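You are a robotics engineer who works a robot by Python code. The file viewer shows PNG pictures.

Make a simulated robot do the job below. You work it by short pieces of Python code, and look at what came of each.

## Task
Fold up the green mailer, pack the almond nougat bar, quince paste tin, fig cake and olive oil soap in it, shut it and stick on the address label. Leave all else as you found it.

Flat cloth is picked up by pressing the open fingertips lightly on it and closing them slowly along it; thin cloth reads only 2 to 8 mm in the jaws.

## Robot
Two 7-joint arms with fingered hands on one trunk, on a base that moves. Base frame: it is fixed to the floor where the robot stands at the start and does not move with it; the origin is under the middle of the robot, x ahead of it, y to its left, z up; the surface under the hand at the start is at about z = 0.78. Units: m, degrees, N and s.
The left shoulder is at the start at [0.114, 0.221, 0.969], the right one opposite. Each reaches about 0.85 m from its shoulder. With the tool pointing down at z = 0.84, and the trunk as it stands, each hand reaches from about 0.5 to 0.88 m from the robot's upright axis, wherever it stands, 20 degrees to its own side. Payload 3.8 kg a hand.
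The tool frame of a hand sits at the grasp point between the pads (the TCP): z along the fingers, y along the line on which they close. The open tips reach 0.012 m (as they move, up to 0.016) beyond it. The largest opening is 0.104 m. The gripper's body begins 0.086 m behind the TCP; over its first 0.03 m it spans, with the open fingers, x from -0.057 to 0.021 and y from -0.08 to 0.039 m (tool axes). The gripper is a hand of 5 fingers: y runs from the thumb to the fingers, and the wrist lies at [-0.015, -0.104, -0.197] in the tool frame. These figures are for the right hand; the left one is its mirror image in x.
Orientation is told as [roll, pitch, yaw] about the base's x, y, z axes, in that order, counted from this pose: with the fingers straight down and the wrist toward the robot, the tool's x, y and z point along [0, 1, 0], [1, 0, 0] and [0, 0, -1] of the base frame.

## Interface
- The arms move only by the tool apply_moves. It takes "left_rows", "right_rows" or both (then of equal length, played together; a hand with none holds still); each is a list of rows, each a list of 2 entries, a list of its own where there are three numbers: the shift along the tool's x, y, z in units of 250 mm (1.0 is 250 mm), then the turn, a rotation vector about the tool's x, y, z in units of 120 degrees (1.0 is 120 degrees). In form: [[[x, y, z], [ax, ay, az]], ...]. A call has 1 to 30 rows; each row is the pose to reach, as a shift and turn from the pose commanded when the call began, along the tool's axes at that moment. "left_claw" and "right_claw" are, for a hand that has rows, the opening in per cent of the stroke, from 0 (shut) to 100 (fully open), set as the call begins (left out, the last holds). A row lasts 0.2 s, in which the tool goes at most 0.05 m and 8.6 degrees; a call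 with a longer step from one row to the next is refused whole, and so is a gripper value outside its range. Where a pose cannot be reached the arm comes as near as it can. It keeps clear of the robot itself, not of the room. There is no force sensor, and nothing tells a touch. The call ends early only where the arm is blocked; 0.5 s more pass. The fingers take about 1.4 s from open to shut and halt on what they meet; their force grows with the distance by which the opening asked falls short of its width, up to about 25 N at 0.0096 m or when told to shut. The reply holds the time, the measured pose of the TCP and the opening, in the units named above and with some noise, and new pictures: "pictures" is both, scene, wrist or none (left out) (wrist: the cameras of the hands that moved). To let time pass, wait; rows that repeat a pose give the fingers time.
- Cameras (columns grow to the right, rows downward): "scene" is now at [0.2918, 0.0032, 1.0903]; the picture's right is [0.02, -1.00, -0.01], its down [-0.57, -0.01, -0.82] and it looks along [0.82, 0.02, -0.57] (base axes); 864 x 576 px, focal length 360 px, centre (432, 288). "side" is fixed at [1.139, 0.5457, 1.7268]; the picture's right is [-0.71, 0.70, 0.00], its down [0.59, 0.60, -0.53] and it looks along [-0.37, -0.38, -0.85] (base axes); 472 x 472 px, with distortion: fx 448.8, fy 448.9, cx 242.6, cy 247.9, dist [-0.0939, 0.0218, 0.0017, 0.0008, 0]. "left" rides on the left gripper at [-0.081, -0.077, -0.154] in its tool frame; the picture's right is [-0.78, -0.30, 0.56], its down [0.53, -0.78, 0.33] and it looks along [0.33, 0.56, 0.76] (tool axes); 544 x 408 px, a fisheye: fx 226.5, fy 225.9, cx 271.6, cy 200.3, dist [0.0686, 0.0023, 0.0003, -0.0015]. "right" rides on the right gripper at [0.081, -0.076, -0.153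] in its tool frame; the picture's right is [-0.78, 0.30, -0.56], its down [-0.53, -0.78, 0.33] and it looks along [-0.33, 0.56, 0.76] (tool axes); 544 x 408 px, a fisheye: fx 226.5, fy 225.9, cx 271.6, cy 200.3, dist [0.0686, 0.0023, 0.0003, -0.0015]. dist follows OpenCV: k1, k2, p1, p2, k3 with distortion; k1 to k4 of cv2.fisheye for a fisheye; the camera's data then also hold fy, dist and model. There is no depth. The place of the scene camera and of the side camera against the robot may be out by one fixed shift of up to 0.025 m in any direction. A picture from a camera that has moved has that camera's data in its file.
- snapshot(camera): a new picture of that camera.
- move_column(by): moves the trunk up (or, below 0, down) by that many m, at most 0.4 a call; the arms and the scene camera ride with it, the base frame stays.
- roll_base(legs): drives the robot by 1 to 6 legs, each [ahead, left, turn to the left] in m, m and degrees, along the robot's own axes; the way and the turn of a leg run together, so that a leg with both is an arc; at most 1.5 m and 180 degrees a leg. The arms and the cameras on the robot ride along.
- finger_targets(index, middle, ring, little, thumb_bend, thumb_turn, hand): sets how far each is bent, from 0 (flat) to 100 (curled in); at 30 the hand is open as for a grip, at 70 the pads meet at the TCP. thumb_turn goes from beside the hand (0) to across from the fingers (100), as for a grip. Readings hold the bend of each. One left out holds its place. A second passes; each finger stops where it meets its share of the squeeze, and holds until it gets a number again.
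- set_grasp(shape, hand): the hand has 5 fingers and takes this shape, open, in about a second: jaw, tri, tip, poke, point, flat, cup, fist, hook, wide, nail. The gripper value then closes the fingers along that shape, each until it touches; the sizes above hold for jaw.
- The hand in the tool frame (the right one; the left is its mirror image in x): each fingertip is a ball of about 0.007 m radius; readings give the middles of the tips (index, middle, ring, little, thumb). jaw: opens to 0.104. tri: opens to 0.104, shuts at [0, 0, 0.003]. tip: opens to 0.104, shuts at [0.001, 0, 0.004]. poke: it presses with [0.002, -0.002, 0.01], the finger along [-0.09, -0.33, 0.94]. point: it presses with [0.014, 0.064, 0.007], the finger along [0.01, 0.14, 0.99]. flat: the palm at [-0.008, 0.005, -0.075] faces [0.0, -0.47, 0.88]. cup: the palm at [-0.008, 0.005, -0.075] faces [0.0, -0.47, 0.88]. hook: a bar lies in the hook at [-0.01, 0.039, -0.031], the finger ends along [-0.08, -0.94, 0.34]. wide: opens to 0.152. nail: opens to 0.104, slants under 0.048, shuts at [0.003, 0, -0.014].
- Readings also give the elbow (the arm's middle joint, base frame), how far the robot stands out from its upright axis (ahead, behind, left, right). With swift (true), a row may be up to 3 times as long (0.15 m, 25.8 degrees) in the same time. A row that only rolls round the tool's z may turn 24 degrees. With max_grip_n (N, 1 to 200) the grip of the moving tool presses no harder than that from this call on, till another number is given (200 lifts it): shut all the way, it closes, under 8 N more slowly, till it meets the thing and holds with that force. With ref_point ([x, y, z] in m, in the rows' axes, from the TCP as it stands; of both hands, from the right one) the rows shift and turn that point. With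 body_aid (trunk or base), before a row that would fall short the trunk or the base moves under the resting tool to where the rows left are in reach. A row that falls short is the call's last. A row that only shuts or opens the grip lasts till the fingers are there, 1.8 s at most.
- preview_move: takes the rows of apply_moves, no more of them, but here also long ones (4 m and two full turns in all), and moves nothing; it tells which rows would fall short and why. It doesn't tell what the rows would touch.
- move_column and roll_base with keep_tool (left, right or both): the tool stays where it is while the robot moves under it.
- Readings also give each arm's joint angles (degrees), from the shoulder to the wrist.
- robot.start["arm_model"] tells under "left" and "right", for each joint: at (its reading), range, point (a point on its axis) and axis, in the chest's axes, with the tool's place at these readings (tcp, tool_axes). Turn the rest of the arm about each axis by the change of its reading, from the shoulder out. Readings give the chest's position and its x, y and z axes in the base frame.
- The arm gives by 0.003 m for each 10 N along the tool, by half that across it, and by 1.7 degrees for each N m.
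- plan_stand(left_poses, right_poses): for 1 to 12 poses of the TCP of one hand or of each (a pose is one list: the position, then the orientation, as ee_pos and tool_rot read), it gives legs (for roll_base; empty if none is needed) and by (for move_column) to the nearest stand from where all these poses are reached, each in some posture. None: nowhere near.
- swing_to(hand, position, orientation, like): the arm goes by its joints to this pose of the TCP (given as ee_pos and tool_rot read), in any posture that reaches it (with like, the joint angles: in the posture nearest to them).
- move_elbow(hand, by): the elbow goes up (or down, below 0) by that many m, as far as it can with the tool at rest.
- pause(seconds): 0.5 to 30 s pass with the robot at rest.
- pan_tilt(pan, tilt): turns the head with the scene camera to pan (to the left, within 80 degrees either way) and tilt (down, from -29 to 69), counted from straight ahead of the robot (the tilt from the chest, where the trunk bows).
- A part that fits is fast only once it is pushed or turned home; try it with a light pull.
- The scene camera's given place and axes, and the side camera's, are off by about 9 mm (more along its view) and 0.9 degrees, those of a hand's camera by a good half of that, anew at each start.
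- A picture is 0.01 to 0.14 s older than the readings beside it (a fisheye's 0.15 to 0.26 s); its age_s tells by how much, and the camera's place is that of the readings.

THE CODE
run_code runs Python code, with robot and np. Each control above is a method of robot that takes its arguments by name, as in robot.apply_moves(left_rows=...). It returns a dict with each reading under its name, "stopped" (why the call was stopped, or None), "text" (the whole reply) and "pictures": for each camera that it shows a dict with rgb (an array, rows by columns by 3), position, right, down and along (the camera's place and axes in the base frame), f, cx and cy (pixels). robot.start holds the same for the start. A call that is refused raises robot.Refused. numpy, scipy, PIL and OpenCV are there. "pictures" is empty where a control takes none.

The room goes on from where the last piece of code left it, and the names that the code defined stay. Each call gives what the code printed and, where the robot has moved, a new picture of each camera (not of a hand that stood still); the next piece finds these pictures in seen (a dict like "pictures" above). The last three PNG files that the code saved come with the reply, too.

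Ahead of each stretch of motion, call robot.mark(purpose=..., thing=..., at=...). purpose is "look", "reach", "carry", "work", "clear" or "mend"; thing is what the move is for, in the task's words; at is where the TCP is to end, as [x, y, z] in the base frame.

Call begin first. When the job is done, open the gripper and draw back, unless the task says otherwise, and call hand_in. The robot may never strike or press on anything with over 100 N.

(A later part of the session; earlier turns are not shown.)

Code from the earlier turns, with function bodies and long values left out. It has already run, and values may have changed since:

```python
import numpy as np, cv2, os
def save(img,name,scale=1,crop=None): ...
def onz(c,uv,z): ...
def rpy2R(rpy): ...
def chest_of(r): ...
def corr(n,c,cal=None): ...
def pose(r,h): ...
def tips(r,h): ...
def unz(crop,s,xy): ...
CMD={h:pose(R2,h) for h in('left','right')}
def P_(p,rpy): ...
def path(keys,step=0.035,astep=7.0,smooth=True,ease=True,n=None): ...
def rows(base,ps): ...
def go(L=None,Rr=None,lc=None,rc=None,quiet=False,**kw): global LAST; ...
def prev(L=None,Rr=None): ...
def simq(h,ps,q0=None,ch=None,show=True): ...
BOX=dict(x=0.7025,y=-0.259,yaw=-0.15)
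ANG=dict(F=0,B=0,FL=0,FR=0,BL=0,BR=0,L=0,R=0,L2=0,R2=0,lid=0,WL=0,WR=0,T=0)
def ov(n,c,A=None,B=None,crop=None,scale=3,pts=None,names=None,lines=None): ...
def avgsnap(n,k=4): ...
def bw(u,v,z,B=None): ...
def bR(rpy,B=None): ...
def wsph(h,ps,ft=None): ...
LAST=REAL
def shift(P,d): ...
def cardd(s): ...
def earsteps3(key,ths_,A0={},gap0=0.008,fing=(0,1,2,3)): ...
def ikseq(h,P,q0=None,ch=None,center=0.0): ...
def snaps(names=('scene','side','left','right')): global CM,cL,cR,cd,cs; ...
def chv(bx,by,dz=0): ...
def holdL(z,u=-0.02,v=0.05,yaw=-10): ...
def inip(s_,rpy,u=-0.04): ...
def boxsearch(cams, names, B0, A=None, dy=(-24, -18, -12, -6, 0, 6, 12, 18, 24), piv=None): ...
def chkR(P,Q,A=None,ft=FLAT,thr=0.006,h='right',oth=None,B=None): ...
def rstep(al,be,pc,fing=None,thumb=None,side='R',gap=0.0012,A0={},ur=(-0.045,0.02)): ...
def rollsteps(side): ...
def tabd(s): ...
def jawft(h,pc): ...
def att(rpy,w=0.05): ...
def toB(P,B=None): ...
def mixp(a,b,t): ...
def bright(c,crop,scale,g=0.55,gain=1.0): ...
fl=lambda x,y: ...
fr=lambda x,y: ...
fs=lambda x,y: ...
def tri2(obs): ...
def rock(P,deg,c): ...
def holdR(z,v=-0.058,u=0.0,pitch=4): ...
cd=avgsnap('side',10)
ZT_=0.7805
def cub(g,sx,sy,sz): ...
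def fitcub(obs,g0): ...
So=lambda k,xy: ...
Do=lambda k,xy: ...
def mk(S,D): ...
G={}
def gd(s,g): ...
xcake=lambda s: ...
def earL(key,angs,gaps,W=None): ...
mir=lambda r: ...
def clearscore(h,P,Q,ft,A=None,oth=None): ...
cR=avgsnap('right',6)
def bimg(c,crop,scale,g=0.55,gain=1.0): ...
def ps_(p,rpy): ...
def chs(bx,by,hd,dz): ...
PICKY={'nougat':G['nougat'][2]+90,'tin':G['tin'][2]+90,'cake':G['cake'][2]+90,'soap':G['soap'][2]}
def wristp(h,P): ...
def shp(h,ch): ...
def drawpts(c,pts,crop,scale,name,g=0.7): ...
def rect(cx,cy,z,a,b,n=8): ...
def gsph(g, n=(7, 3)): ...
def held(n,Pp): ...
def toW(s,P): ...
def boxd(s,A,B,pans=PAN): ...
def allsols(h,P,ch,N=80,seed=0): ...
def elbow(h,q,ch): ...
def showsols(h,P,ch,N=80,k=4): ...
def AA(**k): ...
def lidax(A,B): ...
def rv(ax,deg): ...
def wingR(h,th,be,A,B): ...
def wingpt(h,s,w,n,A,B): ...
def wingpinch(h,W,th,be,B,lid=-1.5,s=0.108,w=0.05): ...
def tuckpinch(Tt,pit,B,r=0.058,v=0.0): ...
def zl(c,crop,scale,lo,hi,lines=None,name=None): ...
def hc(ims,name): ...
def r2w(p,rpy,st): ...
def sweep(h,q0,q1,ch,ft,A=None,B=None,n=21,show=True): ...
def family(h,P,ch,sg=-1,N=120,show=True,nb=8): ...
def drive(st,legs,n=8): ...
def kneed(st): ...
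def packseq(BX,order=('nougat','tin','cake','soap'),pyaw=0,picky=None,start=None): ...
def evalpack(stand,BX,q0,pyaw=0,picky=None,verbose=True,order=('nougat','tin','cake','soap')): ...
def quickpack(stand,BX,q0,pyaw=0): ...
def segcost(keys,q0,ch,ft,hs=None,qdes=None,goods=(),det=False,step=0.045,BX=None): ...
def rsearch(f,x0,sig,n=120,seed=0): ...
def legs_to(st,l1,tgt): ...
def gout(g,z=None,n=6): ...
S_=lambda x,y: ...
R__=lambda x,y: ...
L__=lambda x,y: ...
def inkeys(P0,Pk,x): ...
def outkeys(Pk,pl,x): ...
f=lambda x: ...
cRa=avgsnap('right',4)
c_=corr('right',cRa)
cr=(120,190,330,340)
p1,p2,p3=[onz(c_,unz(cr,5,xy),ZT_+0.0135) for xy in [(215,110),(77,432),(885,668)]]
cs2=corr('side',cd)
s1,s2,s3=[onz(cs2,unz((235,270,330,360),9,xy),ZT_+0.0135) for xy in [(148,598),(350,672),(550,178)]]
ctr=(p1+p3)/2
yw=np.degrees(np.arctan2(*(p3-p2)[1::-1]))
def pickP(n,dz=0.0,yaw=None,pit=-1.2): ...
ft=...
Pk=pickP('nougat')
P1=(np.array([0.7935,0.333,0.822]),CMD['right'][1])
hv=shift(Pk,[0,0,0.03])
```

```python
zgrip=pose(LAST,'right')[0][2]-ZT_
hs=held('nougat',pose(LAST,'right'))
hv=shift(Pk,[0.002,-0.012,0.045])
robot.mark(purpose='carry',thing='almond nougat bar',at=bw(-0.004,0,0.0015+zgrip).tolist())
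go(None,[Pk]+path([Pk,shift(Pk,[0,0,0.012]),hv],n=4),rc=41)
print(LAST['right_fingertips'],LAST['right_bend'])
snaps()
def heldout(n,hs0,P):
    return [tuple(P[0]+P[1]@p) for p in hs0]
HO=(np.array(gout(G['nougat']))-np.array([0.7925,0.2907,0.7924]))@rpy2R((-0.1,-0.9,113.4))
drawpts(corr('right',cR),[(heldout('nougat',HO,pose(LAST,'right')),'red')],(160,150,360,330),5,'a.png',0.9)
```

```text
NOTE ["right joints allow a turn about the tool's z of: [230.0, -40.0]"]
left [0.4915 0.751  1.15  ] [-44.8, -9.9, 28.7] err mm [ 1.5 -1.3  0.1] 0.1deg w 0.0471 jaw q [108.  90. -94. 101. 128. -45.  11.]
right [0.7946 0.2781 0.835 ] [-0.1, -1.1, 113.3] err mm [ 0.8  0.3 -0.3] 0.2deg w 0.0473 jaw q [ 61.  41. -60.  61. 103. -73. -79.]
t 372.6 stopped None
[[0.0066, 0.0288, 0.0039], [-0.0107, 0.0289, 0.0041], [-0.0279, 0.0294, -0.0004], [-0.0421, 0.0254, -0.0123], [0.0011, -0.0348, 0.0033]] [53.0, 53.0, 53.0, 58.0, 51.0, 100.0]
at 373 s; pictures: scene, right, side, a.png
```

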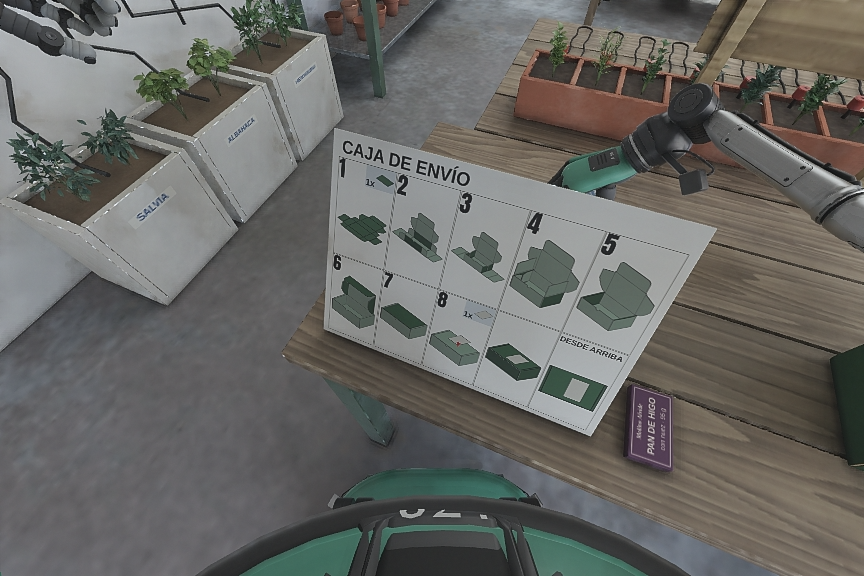

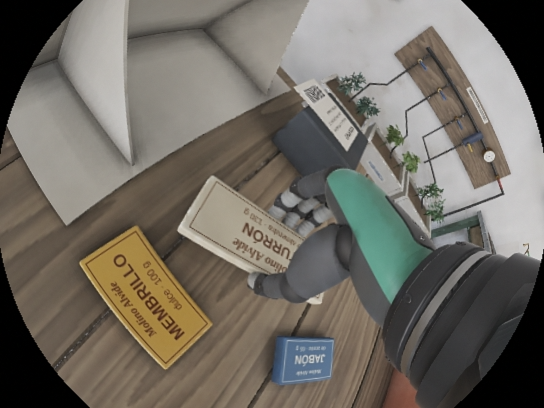

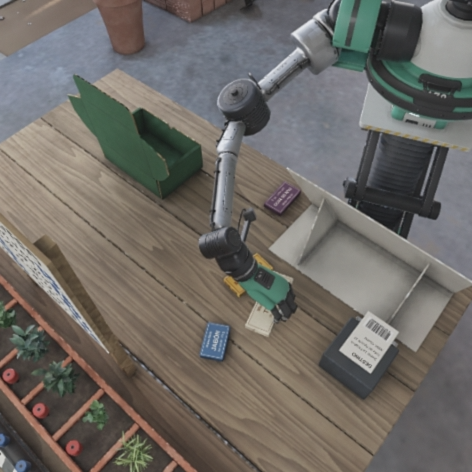

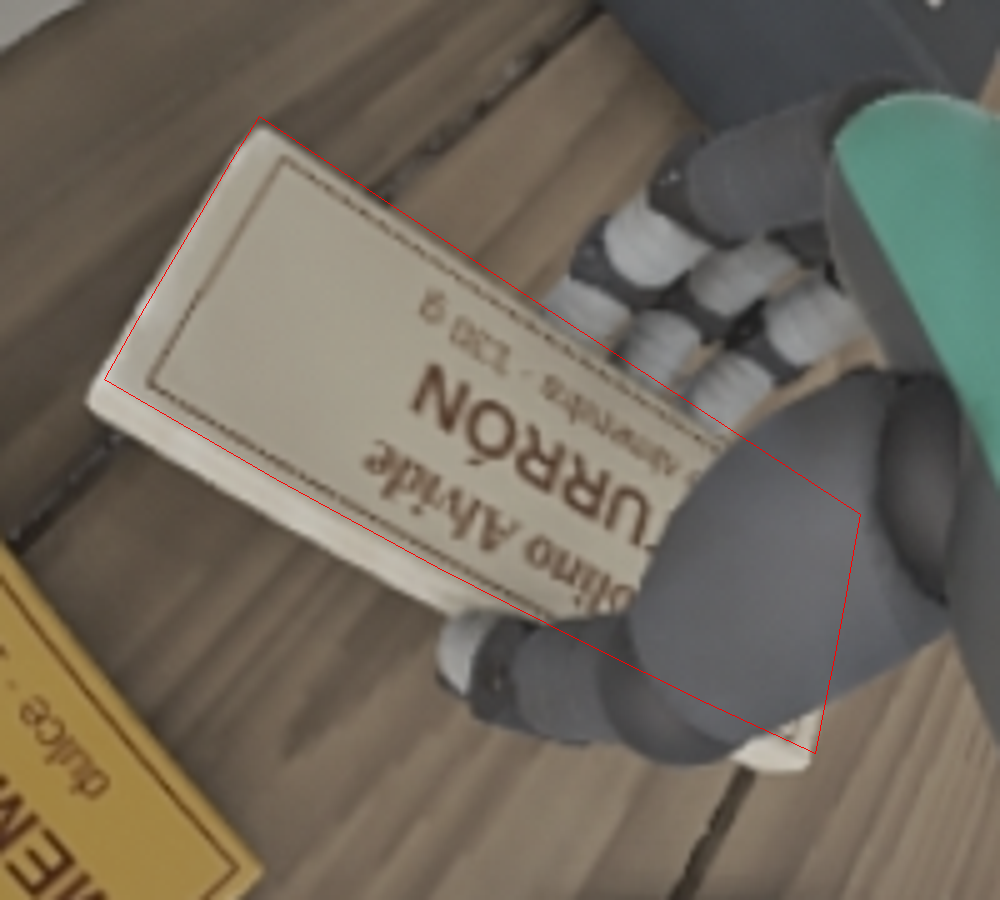

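```python
qR=np.array(LAST['right_joint angles']); ch=chest_of(LAST); ft=np.array(LAST['right_fingertips'])
hs[:,1]-=0.0025
pl=(bw(-0.002,0,0.0015+zgrip-0.0005),bR([0,-1.0,0]))
P0=CMD['right']
def okeys(P0,pl,x): 
    return [P0,P_(x[:3],(0,-1,x[3])),P_(x[4:7],(0,-1,x[7])),(bw(-0.010,0.012,0.128),pl[1]),pl]
f=lambda x: segcost(okeys(P0,pl,x),qR,ch,ft,hs,None,('tin','soap','cake','disp'))[0]
x,fx=rsearch(f,[0.76,0.12,0.875,80,0.68,-0.08,0.915,42],[0.02,0.03,0.015,10,0.015,0.03,0.015,10],130)
print(x.round(3),fx); K=okeys(P0,pl,x); segcost(K,qR,ch,ft,hs,None,('tin','soap','cake','disp'),True,step=0.03)
Rs=path(K[:4],step=0.035); print(len(Rs)); prev(None,Rs)
print(np.round([P[0] for P in Rs[::2]],3))
```

```text
[ 0.75   0.097  0.887 76.153  0.684 -0.069  0.906 38.291] 6.412518493408105
n27 len 0.68 err 0.000 jm 15 q2max 132 q6min 11 dq 8 tot 512 card 0.065 arm 0.092 box 0.020 WL goods 0.036 [  78  118 -120   89  149  -11  -57] [ 0.36 -0.25  1.22]
20
every row is in reach
right fingertips at the last pose, as now bent (base frame): [[0.716, -0.268, 0.907], [0.717, -0.285, 0.907], [0.719, -0.302, 0.911], [0.716, -0.316, 0.923], [0.651, -0.279, 0.907]]
[[ 0.79   0.257  0.843]
 [ 0.781  0.213  0.858]
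 [ 0.769  0.162  0.873]
 [ 0.752  0.104  0.886]
 [ 0.725  0.041  0.896]
 [ 0.693 -0.024  0.903]
 [ 0.684 -0.089  0.906]
 [ 0.684 -0.151  0.908]
 [ 0.685 -0.205  0.909]
 [ 0.686 -0.253  0.91 ]]
at 373 s; pictures: scene, side
```

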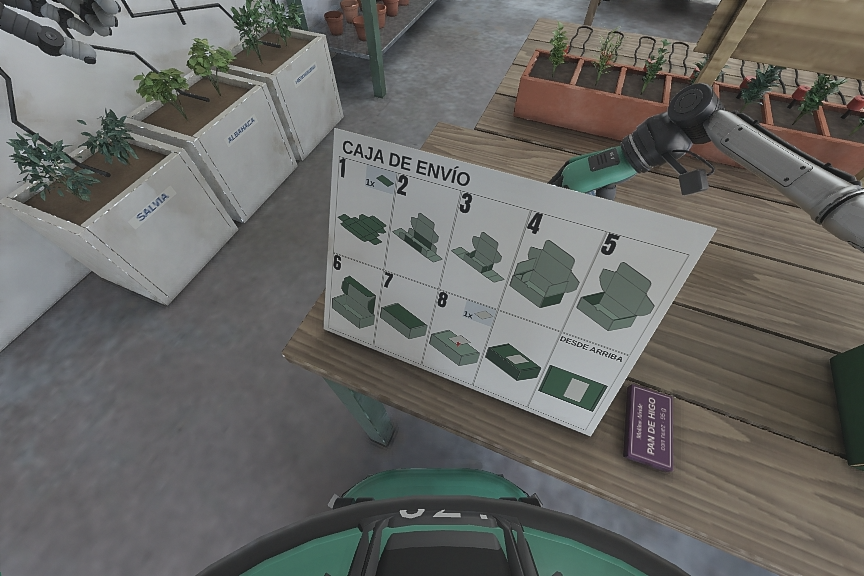

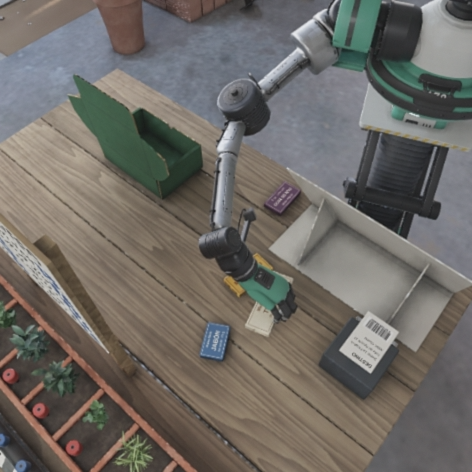

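```python
go(None,Rs)
snaps(); cRa=avgsnap('right',5)
ov('right',cRa,ANG,BOX,crop=(120,60,440,380),scale=3)
print(LAST['right_fingertips'])
```

```text
NOTE ["right joints allow a turn about the tool's z of: [50.0, -160.0]"]
left [0.4915 0.7507 1.1501] [-44.8, -9.9, 28.7] err mm [ 1.5 -1.6  0.2] 0.1deg w 0.0471 jaw q [108.  89. -94. 101. 128. -45.  11.]
right [ 0.6869 -0.2759  0.9094] [0.1, -1.0, 5.6] err mm [-0.2  0.1 -0.6] 0.2deg w 0.0473 jaw q [ 58. 132. -97. 104. 139. -17. -39.]
t 377.2 stopped None
right crop (120, 60, 440, 380) scale 3
[[0.0066, 0.0288, 0.0039], [-0.0107, 0.0289, 0.0041], [-0.0272, 0.029, -0.0002], [-0.0421, 0.0254, -0.0123], [-0.0003, -0.0355, 0.003]]
at 377 s; pictures: scene, right, side
```

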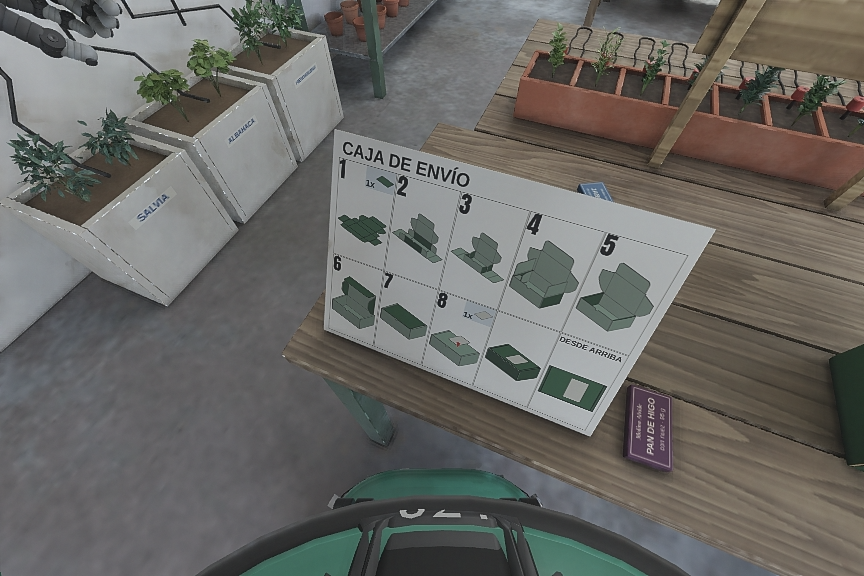

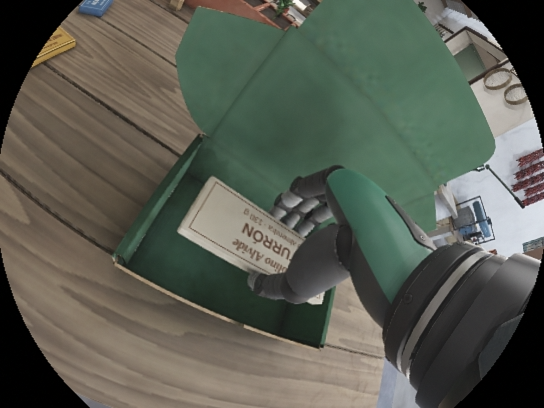

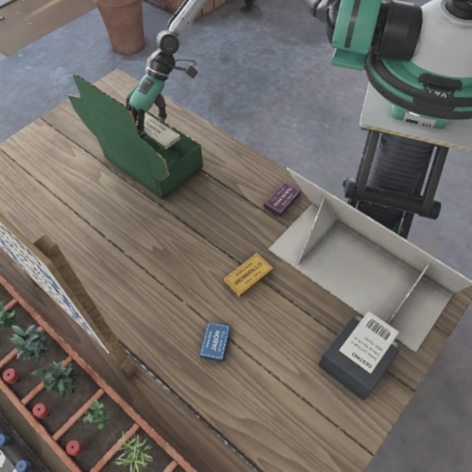

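```python
im=ov('right',cRa,ANG,BOX,crop=(100,100,380,360),scale=3.5)
try: im.save('a.png')
except Exception as e: save(im,'a.png')
pl=(bw(-0.002,0,0.0015+zgrip+0.0003),bR([0,-1.0,0]))
print(boxd(wsph('right',pl,jawft('right',66)),ANG,BOX))
go(None,path([CMD['right'],pl],n=6))
print(toB(tips(LAST,'right')).round(4))
```

```text
right crop (100, 100, 380, 360) scale 3.5
(np.float64(0.014518997921076185), 'B')
NOTE ["right joints allow a turn about the tool's z of: [20.0, -60.0]"]
left [0.4913 0.7508 1.1502] [-44.8, -10.0, 28.7] err mm [ 1.3 -1.5  0.3] 0.1deg w 0.0471 jaw q [108.  89. -94. 101. 128. -45.  11.]
right [ 0.6945 -0.2874  0.7951] [0.1, -1.0, 5.6] err mm [-1.7 -0.2 -0.6] 0.2deg w 0.0473 jaw q [  82.  119. -122.   89.  140.  -12.  -50.]
t 378.9 stopped None
[[ 0.0251  0.0066  0.0097]
 [ 0.0253 -0.0107  0.0095]
 [ 0.0254 -0.0272  0.0138]
 [ 0.0216 -0.0421  0.0258]
 [-0.0395  0.0006  0.0094]]
at 379 s; pictures: scene, right, side, a.png
```

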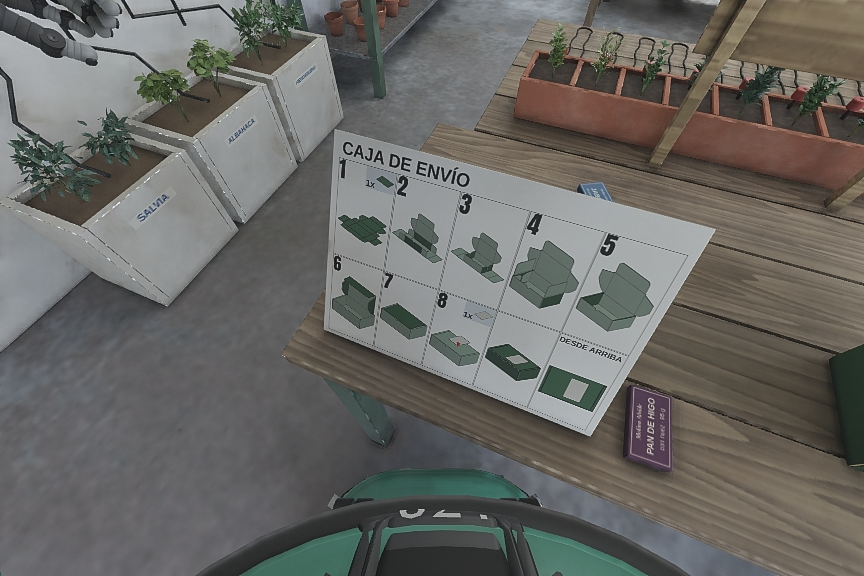

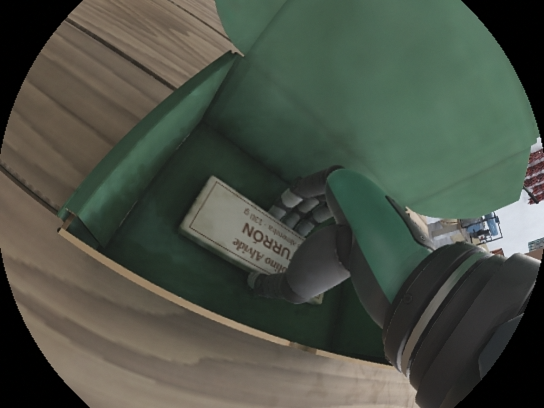

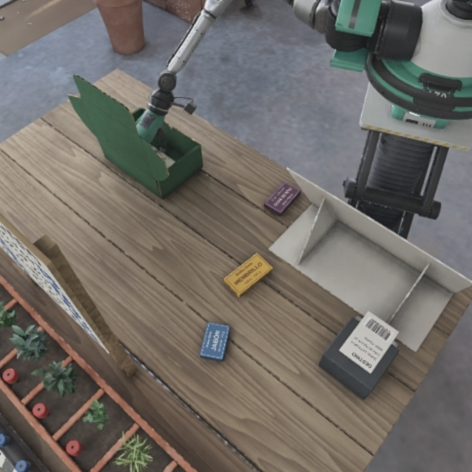

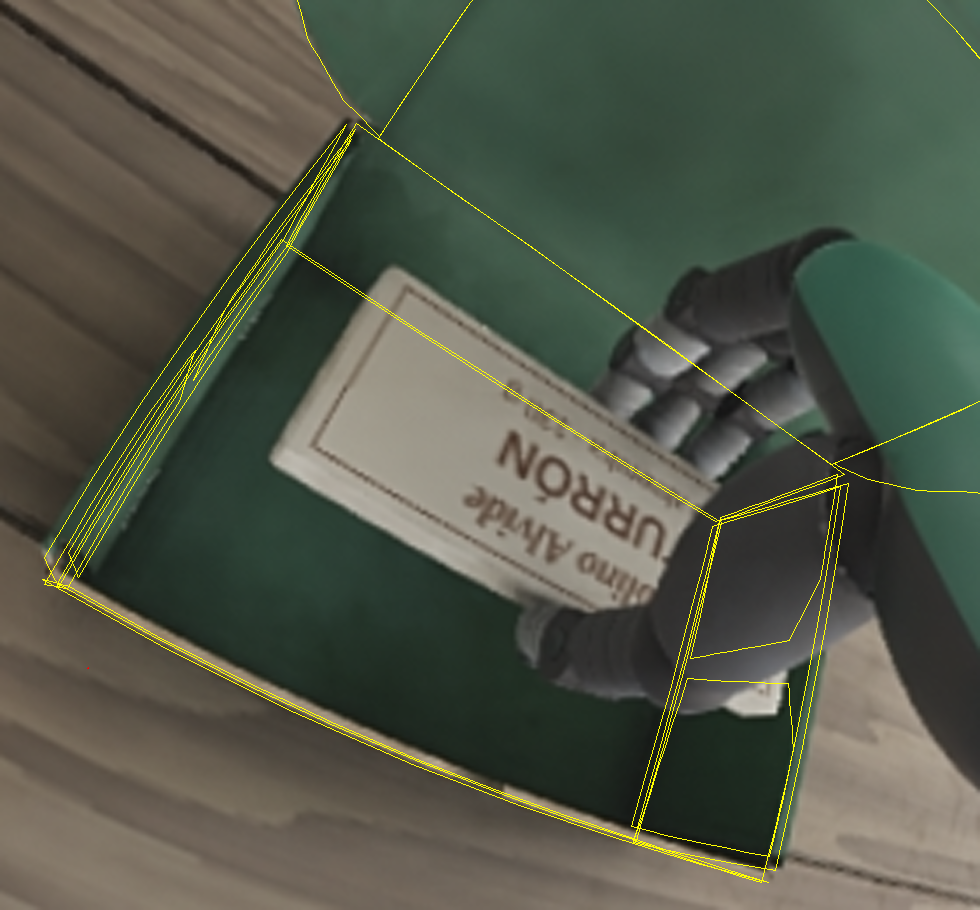

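```python
cRb=avgsnap('right',10); VIEW3=cRb
zl(cRb,(50,40,260,270),4.6,0,110,None,'a.png')
zl(cRb,(290,260,410,380),8,0,70,None,'b.png')
```

```text
at 379 s; pictures: a.png, b.png
```

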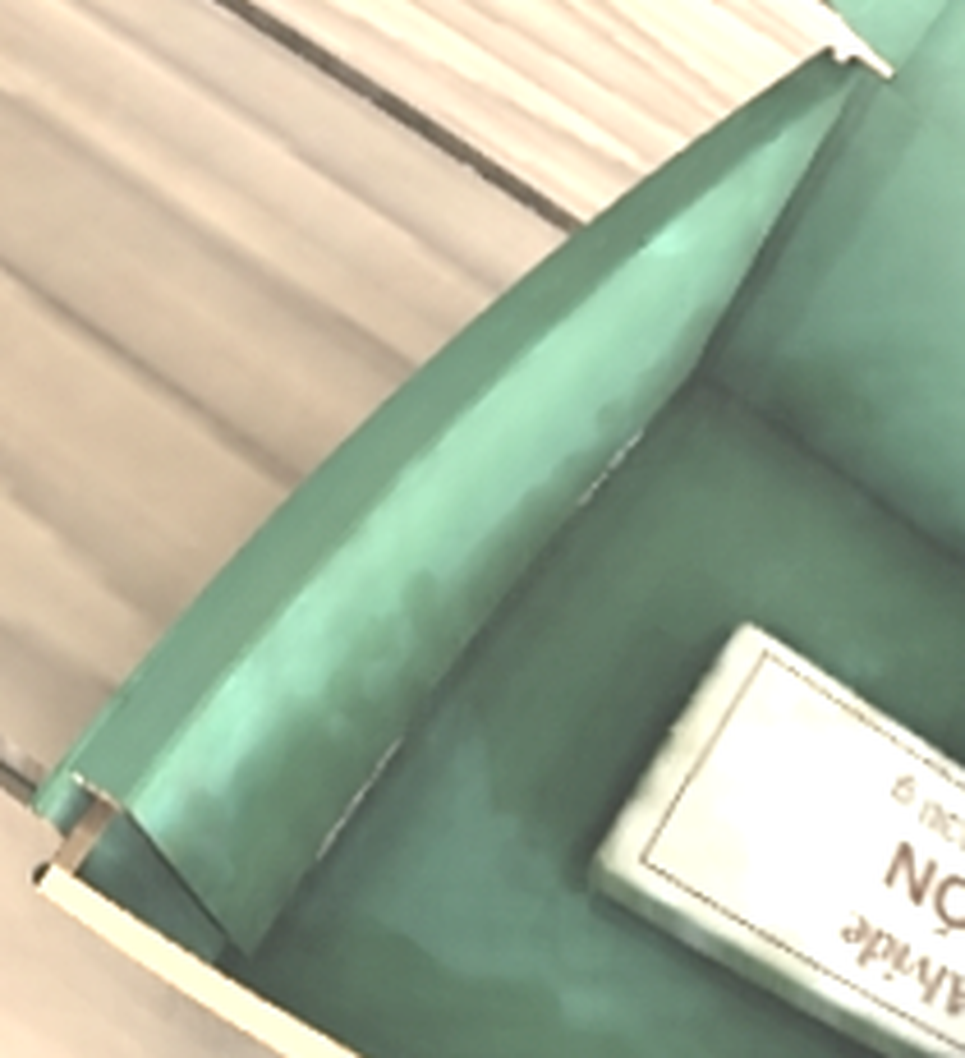

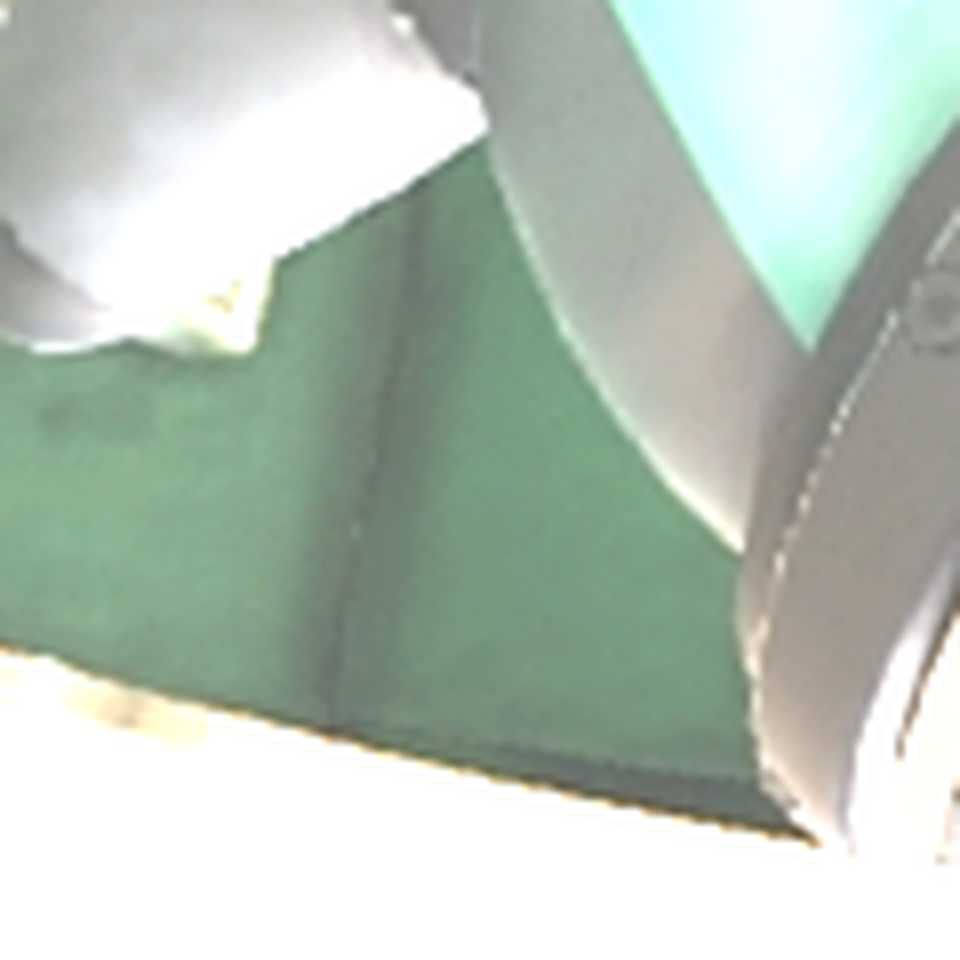

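```python
Rp=bR([0,-1.0,-3.8])
Pp_=(bw(-0.004,0.1185-0.003,0.0935),Rp)
ft72=np.array([[0.0055, 0.0455, 0.0042], [-0.0113, 0.0455, 0.0043], [-0.0272, 0.046, 0.0007], [-0.0432, 0.046, -0.0137], [-0.0006, -0.046, 0.0026]])
print(toB(Pp_[0]+ft72@Rp.T).round(4))
K=[pl,(bw(-0.006,0.005,0.06),pl[1]),(bw(-0.006,0.05,0.115),Rp),(bw(-0.004,0.1155,0.112),Rp)]
Rs=path(K,step=0.035)+[mixp(K[-1],Pp_,0.6),Pp_]
Q=simq('right',Rs); print([ (round(boxd(wsph('right',P,ft72),ANG,BOX)[0],3),boxd(wsph('right',P,ft72),ANG,BOX)[1]) for P in Rs])
robot.mark(purpose='clear',thing='almond nougat bar',at=K[1][0].tolist())
go(None,[pl],rc=72,quiet=True)
robot.mark(purpose='work',thing='green mailer: press the left wall home',at=Pp_[0].tolist())
go(None,Rs)
print(toB(tips(LAST,'right')).round(4))
```

```text
[[ 0.0418  0.118   0.0901]
 [ 0.0407  0.1012  0.09  ]
 [ 0.0401  0.0853  0.0936]
 [ 0.0388  0.0694  0.108 ]
 [-0.0499  0.1179  0.0901]]
right worst 0.0001 0.0 min [  22.  121. -116.   93.  137.  -13.  -47.] max [ 75. 133. -78. 122. 143.  12. -22.] end [ 22. 129. -79. 121. 143.  12. -23.]
[(np.float64(0.016), 'B'), (np.float64(0.02), 'lid'), (np.float64(0.023), 'lid'), (np.float64(0.025), 'lid'), (np.float64(0.025), 'lid'), (np.float64(0.024), 'lid'), (np.float64(0.016), 'L2'), (np.float64(0.005), 'L2'), (np.float64(-0.002), 'L2')]
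NOTE ["right joints allow a turn about the tool's z of: [20.0, -60.0]"]
NOTE ["right joints allow a turn about the tool's z of: [20.0, -10.0]"]
left [0.4903 0.7525 1.1477] [-44.8, -10.0, 28.6] err mm [ 0.3  0.2 -2.2] 0.1deg w 0.0471 jaw q [108.  89. -94. 101. 128. -45.  11.]
right [ 0.685  -0.1727  0.878 ] [-0.3, -0.9, 1.9] err mm [ 1.8 -0.3  2.5] 0.4deg w 0.0761 jaw q [ 20. 130. -78. 121. 142.  12. -20.]
t 382.4 stopped None
[[ 0.0418  0.1186  0.0926]
 [ 0.0422  0.1009  0.0927]
 [ 0.0409  0.0849  0.0968]
 [ 0.0388  0.0712  0.1097]
 [-0.0482  0.1164  0.0927]]
at 382 s; pictures: scene, right, side
```

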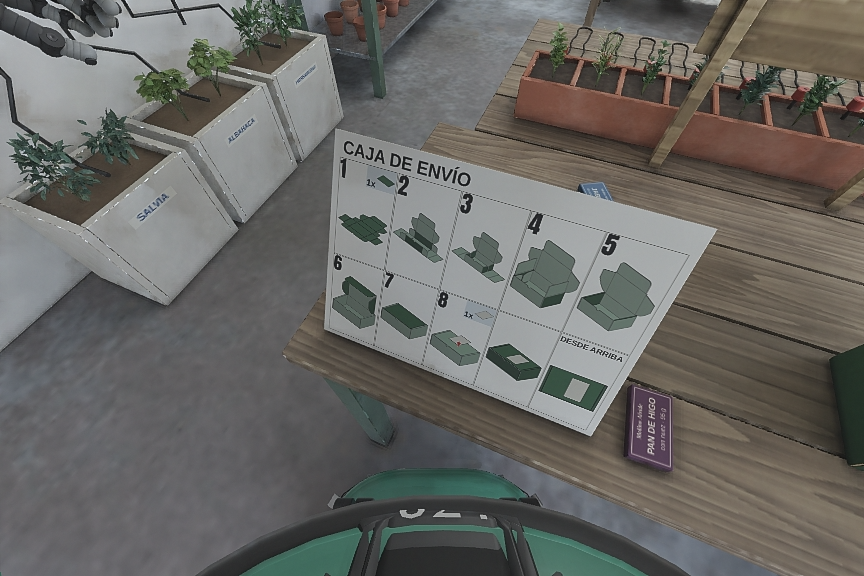

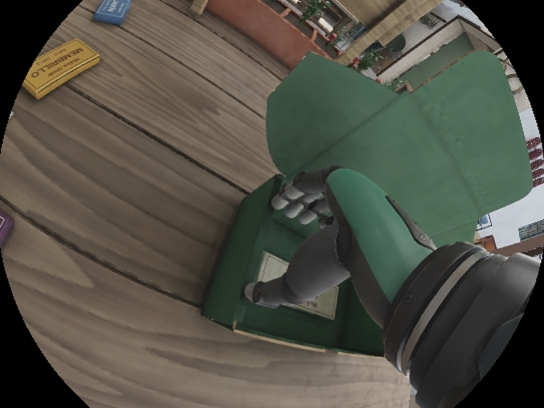

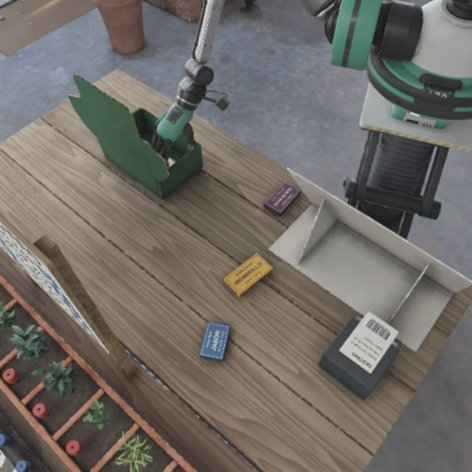

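```python
del_n=G.pop('nougat'); 
qR=np.array(LAST['right_joint angles']); ch=chest_of(LAST)
Pk=pickP('tin'); Pd=shift(Pp_,[0,0,-0.003]); Pu=shift(Pp_,[-0.004,0.004,0.026])
q1_=simq('right',[Pd,Pu],show=False)[-1]
def ikeys(P0,Pk,x):
    return [P0,P_(x[:3],(0,-1,x[3])),P_(x[4:7],(0,-1,x[7])),shift(Pk,[0,0,0.035])]
f=lambda x: segcost(ikeys(Pu,Pk,x),q1_,ch,ft72,None,None,('soap','cake','disp','tin'))[0]
x,fx=rsearch(f,[0.68,-0.07,0.90,25,0.73,0.08,0.87,65],[0.015,0.03,0.015,10,0.02,0.03,0.015,10],120)
print(x.round(3),fx); K=ikeys(Pu,Pk,x); segcost(K,q1_,ch,ft72,None,None,('soap','cake','disp','tin'),True,step=0.03)
Rs=[Pd,Pd,mixp(Pd,Pu,0.5)]+path([Pu]+K[1:],step=0.035); print(len(Rs)); Q=simq('right',Rs); print(Q.round().astype(int)); prev(None,Rs)
```

```text
[ 0.677 -0.063  0.869 29.137  0.713  0.008  0.892 57.593] 5.645849538692772
n17 len 0.36 err 0.000 jm 14 q2max 133 q6min 1 dq 9 tot 284 card 0.066 arm 0.129 box 0.020 L goods 0.030 [ 51  70 -65  90 109 -48 -58] [ 0.54 -0.15  1.12]
19
right worst 0.0001 0.0 min [ 20.  70. -78.  90. 109. -47. -58.] max [ 52. 133. -66. 126. 141.  12. -20.] end [ 52.  70. -66.  90. 109. -47. -58.]
[[ 20 129 -78 121 141  12 -20]
 [ 20 129 -78 121 141  12 -20]
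 [ 21 132 -78 122 141  11 -20]
 [ 22 133 -77 125 140  10 -21]
 [ 22 131 -76 125 138  10 -23]
 [ 22 129 -75 126 135  10 -25]
 [ 22 127 -73 126 133   9 -27]
 [ 24 125 -73 126 129   6 -28]
 [ 28 123 -73 125 125   1 -30]
 [ 37 120 -75 124 122  -7 -33]
 [ 44 116 -76 121 122 -16 -39]
 [ 48 112 -75 117 123 -24 -45]
 [ 48 107 -72 114 122 -28 -48]
 [ 48 101 -69 111 120 -32 -49]
 [ 48  95 -67 108 117 -36 -50]
 [ 49  88 -66 104 115 -39 -51]
 [ 49  82 -66 100 112 -42 -53]
 [ 50  76 -66  95 110 -45 -55]
 [ 52  70 -66  90 109 -47 -58]]
every row is in reach
right fingertips at the last pose, as now bent (base frame): [[0.758, 0.218, 0.822], [0.775, 0.218, 0.822], [0.791, 0.218, 0.826], [0.806, 0.216, 0.839], [0.763, 0.128, 0.821]]
at 382 s; pictures: scene, side
```

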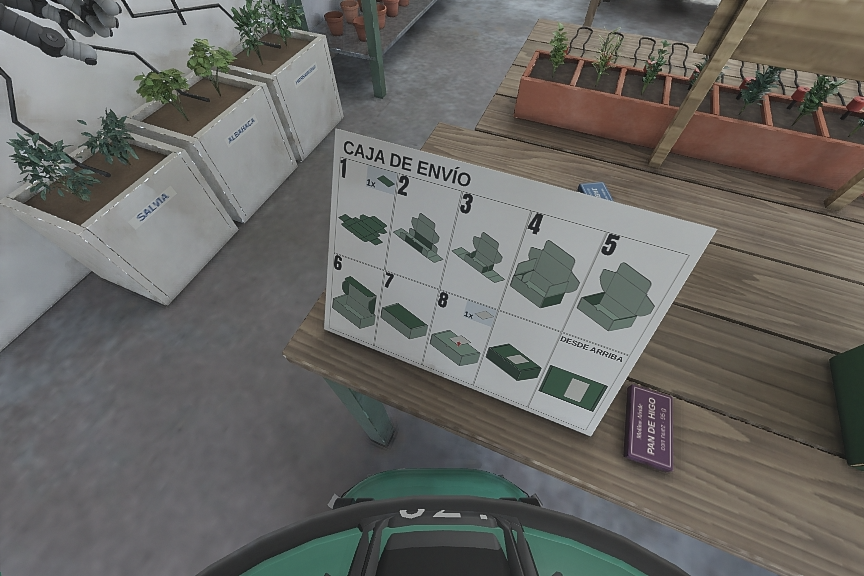

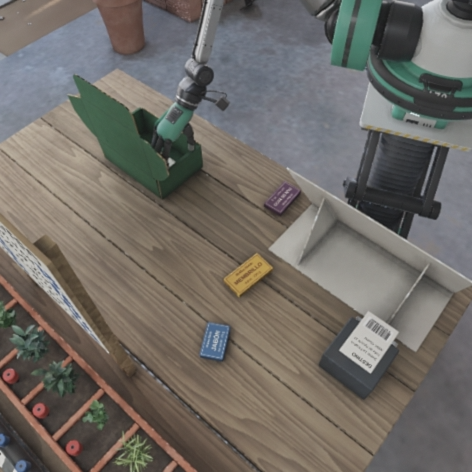

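```python
K=ikeys(Pu,Pk,[0.682,-0.065,0.895,28,0.725,0.06,0.875,65]); segcost(K,q1_,ch,ft72,None,None,('soap','cake','disp','tin'),True,step=0.03)
go(None,[Pd],quiet=False)
robot.mark(purpose='reach',thing='quince paste tin',at=Pk[0].tolist())
Rs=[mixp(Pd,Pu,0.5)]+path([Pu]+K[1:],step=0.038,ease=False)+path([K[-1],Pk],n=3)
go(None,Rs)
print(tips(LAST,'right').round(4))
snaps(); drawpts(corr('right',cR),[(gout(G[n]),'red') for n in G],(160,150,360,330),5,'a.png',0.9)
```

```text
n15 len 0.35 err 0.000 jm 13 q2max 134 q6min 1 dq 7 tot 292 card 0.065 arm 0.129 box 0.018 WL goods 0.030 [ 39  67 -49  90 103 -52 -56] [ 0.54 -0.15  1.1 ]
NOTE ["right joints allow a turn about the tool's z of: [20.0, -10.0]"]
left [0.4901 0.7526 1.1477] [-44.8, -10.0, 28.6] err mm [ 0.1  0.3 -2.2] 0.1deg w 0.0471 jaw q [108.  89. -94. 101. 128. -45.  11.]
right [ 0.6853 -0.1732  0.8775] [-0.3, -0.8, 1.8] err mm [ 2.1 -0.8  5. ] 0.4deg w 0.0747 jaw q [ 20. 130. -77. 120. 142.  11. -20.]
t 382.9 stopped None
NOTE ["right joints allow a turn about the tool's z of: [30.0, -130.0]"]
left [0.4899 0.7519 1.15  ] [-44.8, -10.0, 28.6] err mm [-0.1 -0.4  0.1] 0.1deg w 0.0471 jaw q [108.  89. -94. 101. 128. -45.  11.]
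right [0.7618 0.1736 0.7922] [0.2, -1.0, 88.8] err mm [-0.9 -0.5  1.9] 0.3deg w 0.0755 jaw q [ 41.  66. -56.  86. 105. -48. -60.]
t 386.8 stopped None
[[0.7564 0.2175 0.7889]
 [0.774  0.2186 0.7889]
 [0.7901 0.2179 0.7929]
 [0.804  0.2164 0.8056]
 [0.7612 0.1279 0.7884]]
at 387 s; pictures: scene, right, side, a.png
```

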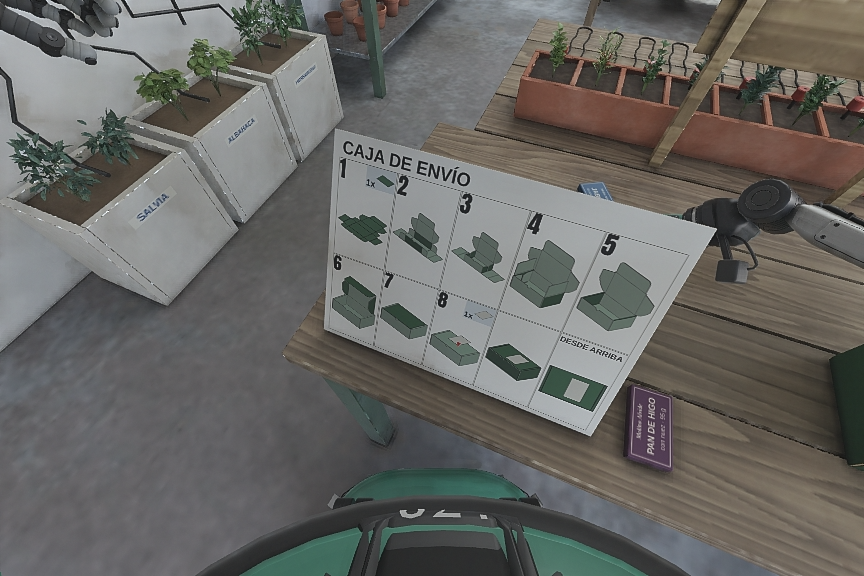

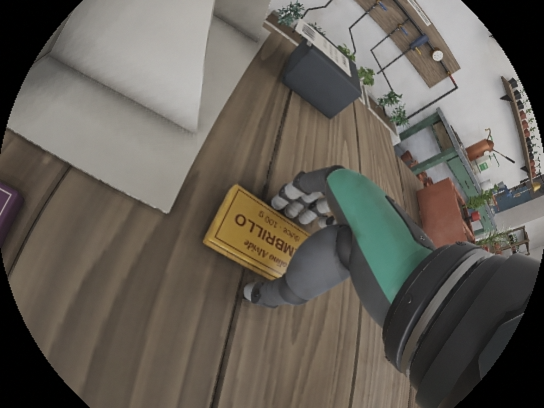

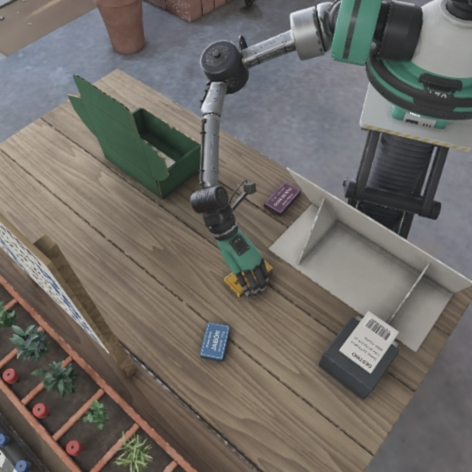

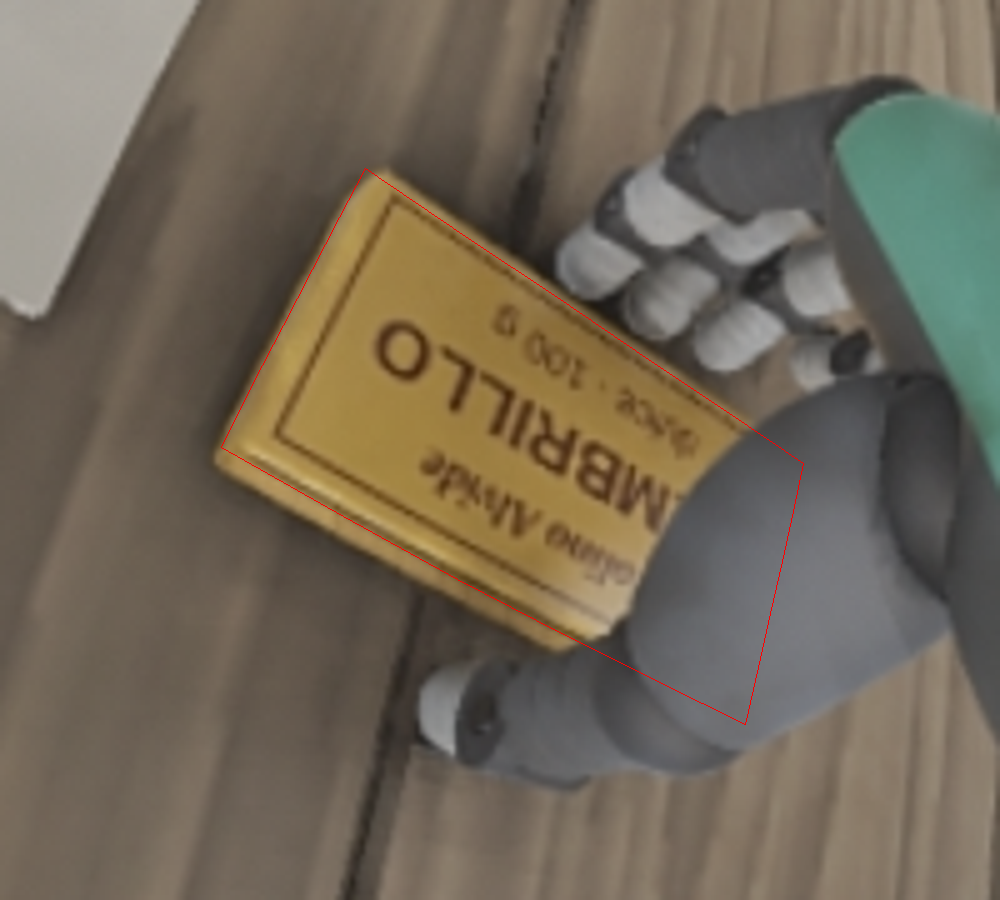

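```python
go(None,[Pk],rc=45)
print(LAST['right_fingertips'],LAST['right_bend'])
Pg=pose(LAST,'right'); zgrip=Pg[0][2]-ZT_; hs=held('tin',Pg); HO=(np.array(gout(G['tin']))-Pg[0])@Pg[1]
ftn=np.array(LAST['right_fingertips']); dist=ftn[:2,1].mean()-ftn[4,1]; print(dist,zgrip)
if 0.063<dist<0.073 and zgrip<0.014:
    hv=shift(Pk,[-0.003,-0.012,0.04])
    robot.mark(purpose='carry',thing='quince paste tin',at=bw(-0.004,0,0.0015+0.0146+zgrip).tolist())
    go(None,path([Pk,shift(Pk,[0,0,0.012]),hv],n=4))
    print(LAST['right_fingertips'])
snaps(); drawpts(corr('right',cR),[(heldout('tin',HO,pose(LAST,'right')),'red')],(160,150,360,330),5,'a.png',0.9)
```

```text
NOTE ["right joints allow a turn about the tool's z of: [30.0, -130.0]"]
left [0.4901 0.7516 1.15  ] [-44.8, -9.9, 28.7] err mm [ 0.1 -0.7  0.1] 0.1deg w 0.0471 jaw q [108.  89. -94. 101. 128. -45.  11.]
right [0.7627 0.1733 0.7921] [0.1, -0.9, 88.8] err mm [-0.  -0.8  1.8] 0.4deg w 0.0528 jaw q [ 41.  66. -56.  86. 104. -48. -60.]
t 387.7 stopped None
[[0.0057, 0.031, 0.0045], [-0.0111, 0.0308, 0.0035], [-0.0269, 0.0317, 0.0009], [-0.0422, 0.0309, -0.0122], [0.0, -0.0378, 0.003]] [52.0, 51.0, 52.0, 53.0, 49.0, 100.0]
0.0687 0.011600000000000055
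NOTE ["right joints allow a turn about the tool's z of: [200.0, -130.0]"]
left [0.4904 0.7515 1.1501] [-44.8, -9.9, 28.7] err mm [ 0.4 -0.8  0.2] 0.1deg w 0.0471 jaw q [108.  89. -94. 101. 128. -45.  11.]
right [0.7605 0.1611 0.8311] [0.0, -1.3, 88.7] err mm [ 0.8 -1.   0.8] 0.1deg w 0.0514 jaw q [ 42.  71. -54.  92. 107. -50. -58.]
t 389.0 stopped None
[[0.0057, 0.031, 0.0045], [-0.0107, 0.0311, 0.0038], [-0.0281, 0.0309, 0.0015], [-0.0423, 0.0264, -0.012], [0.0, -0.0372, 0.003]]
at 389 s; pictures: scene, right, side, a.png
```

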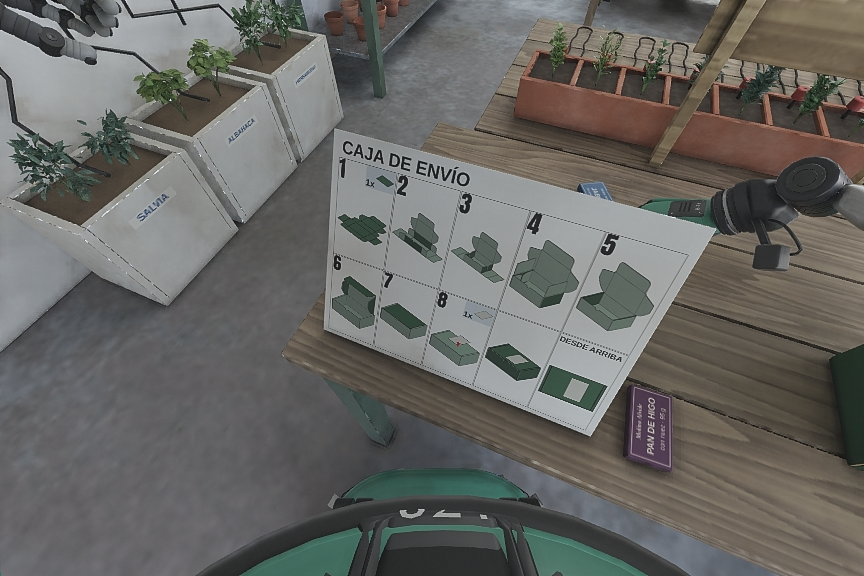

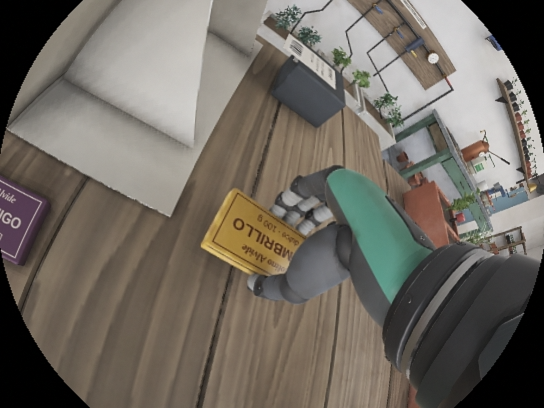

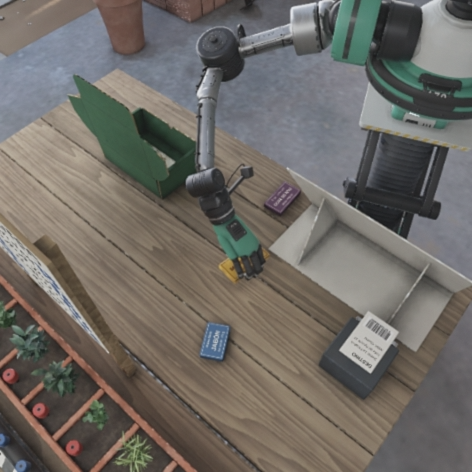

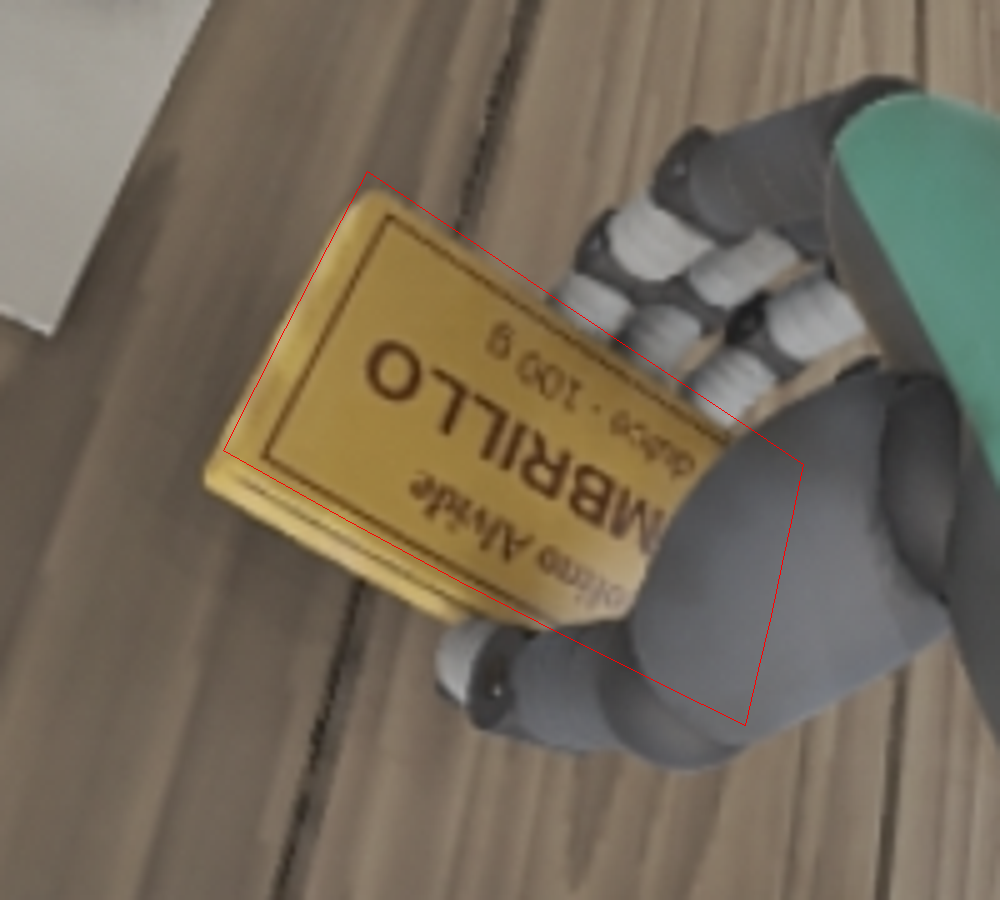

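```python
def carry_plan(n,pl,x0,goods,nit=110):
    qR=np.array(LAST['right_joint angles']); ch=chest_of(LAST); ft=np.array(LAST['right_fingertips']); P0=CMD['right']
    kf=lambda x:[P0,P_(x[:3],(0,-1,x[3])),(bw(-0.010,0.012,0.128),pl[1]),pl]
    f=lambda x: segcost(kf(x),qR,ch,ft,hs,None,goods)[0]
    x,fx=rsearch(f,x0,[0.015,0.03,0.008,10],nit); K=kf(x); print(x.round(3),fx)
    segcost(K,qR,ch,ft,hs,None,goods,True,step=0.03); return K
hs[:,1]-=0.003
ZST=0.0015+0.0146
pl=(bw(-0.003,0,ZST+zgrip+0.0008),bR([0,-1.0,0]))
K=carry_plan('tin',pl,[0.685,-0.06,0.908,40],('soap','cake','disp'),70)
Rs=path(K[:3],step=0.035)+path(K[2:],n=5); print(len(Rs)); Q=simq('right',Rs)
rp=robot.preview_move(right_rows=rows(CMD['right'],Rs)) if False else prev(None,Rs)
```

```text
[ 0.689 -0.06   0.907 40.   ] 5.7412089329515785
n22 len 0.55 err 0.000 jm 14 q2max 131 q6min 11 dq 7 tot 379 card 0.071 arm 0.138 box 0.017 WL goods 0.101 [  73  119 -116   91  150  -11  -56] [ 0.36 -0.25  1.23]
21
right worst 0.0000 0.0 min [  33.   77. -116.   91.  108.  -46.  -56.] max [ 73. 132. -53. 123. 149. -11. -46.] end [  73.  119. -116.   91.  149.  -11.  -56.]
every row is in reach
right fingertips at the last pose, as now bent (base frame): [[0.726, -0.279, 0.807], [0.727, -0.296, 0.807], [0.729, -0.313, 0.81], [0.726, -0.327, 0.823], [0.659, -0.291, 0.807]]
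at 389 s; pictures: scene, side
```

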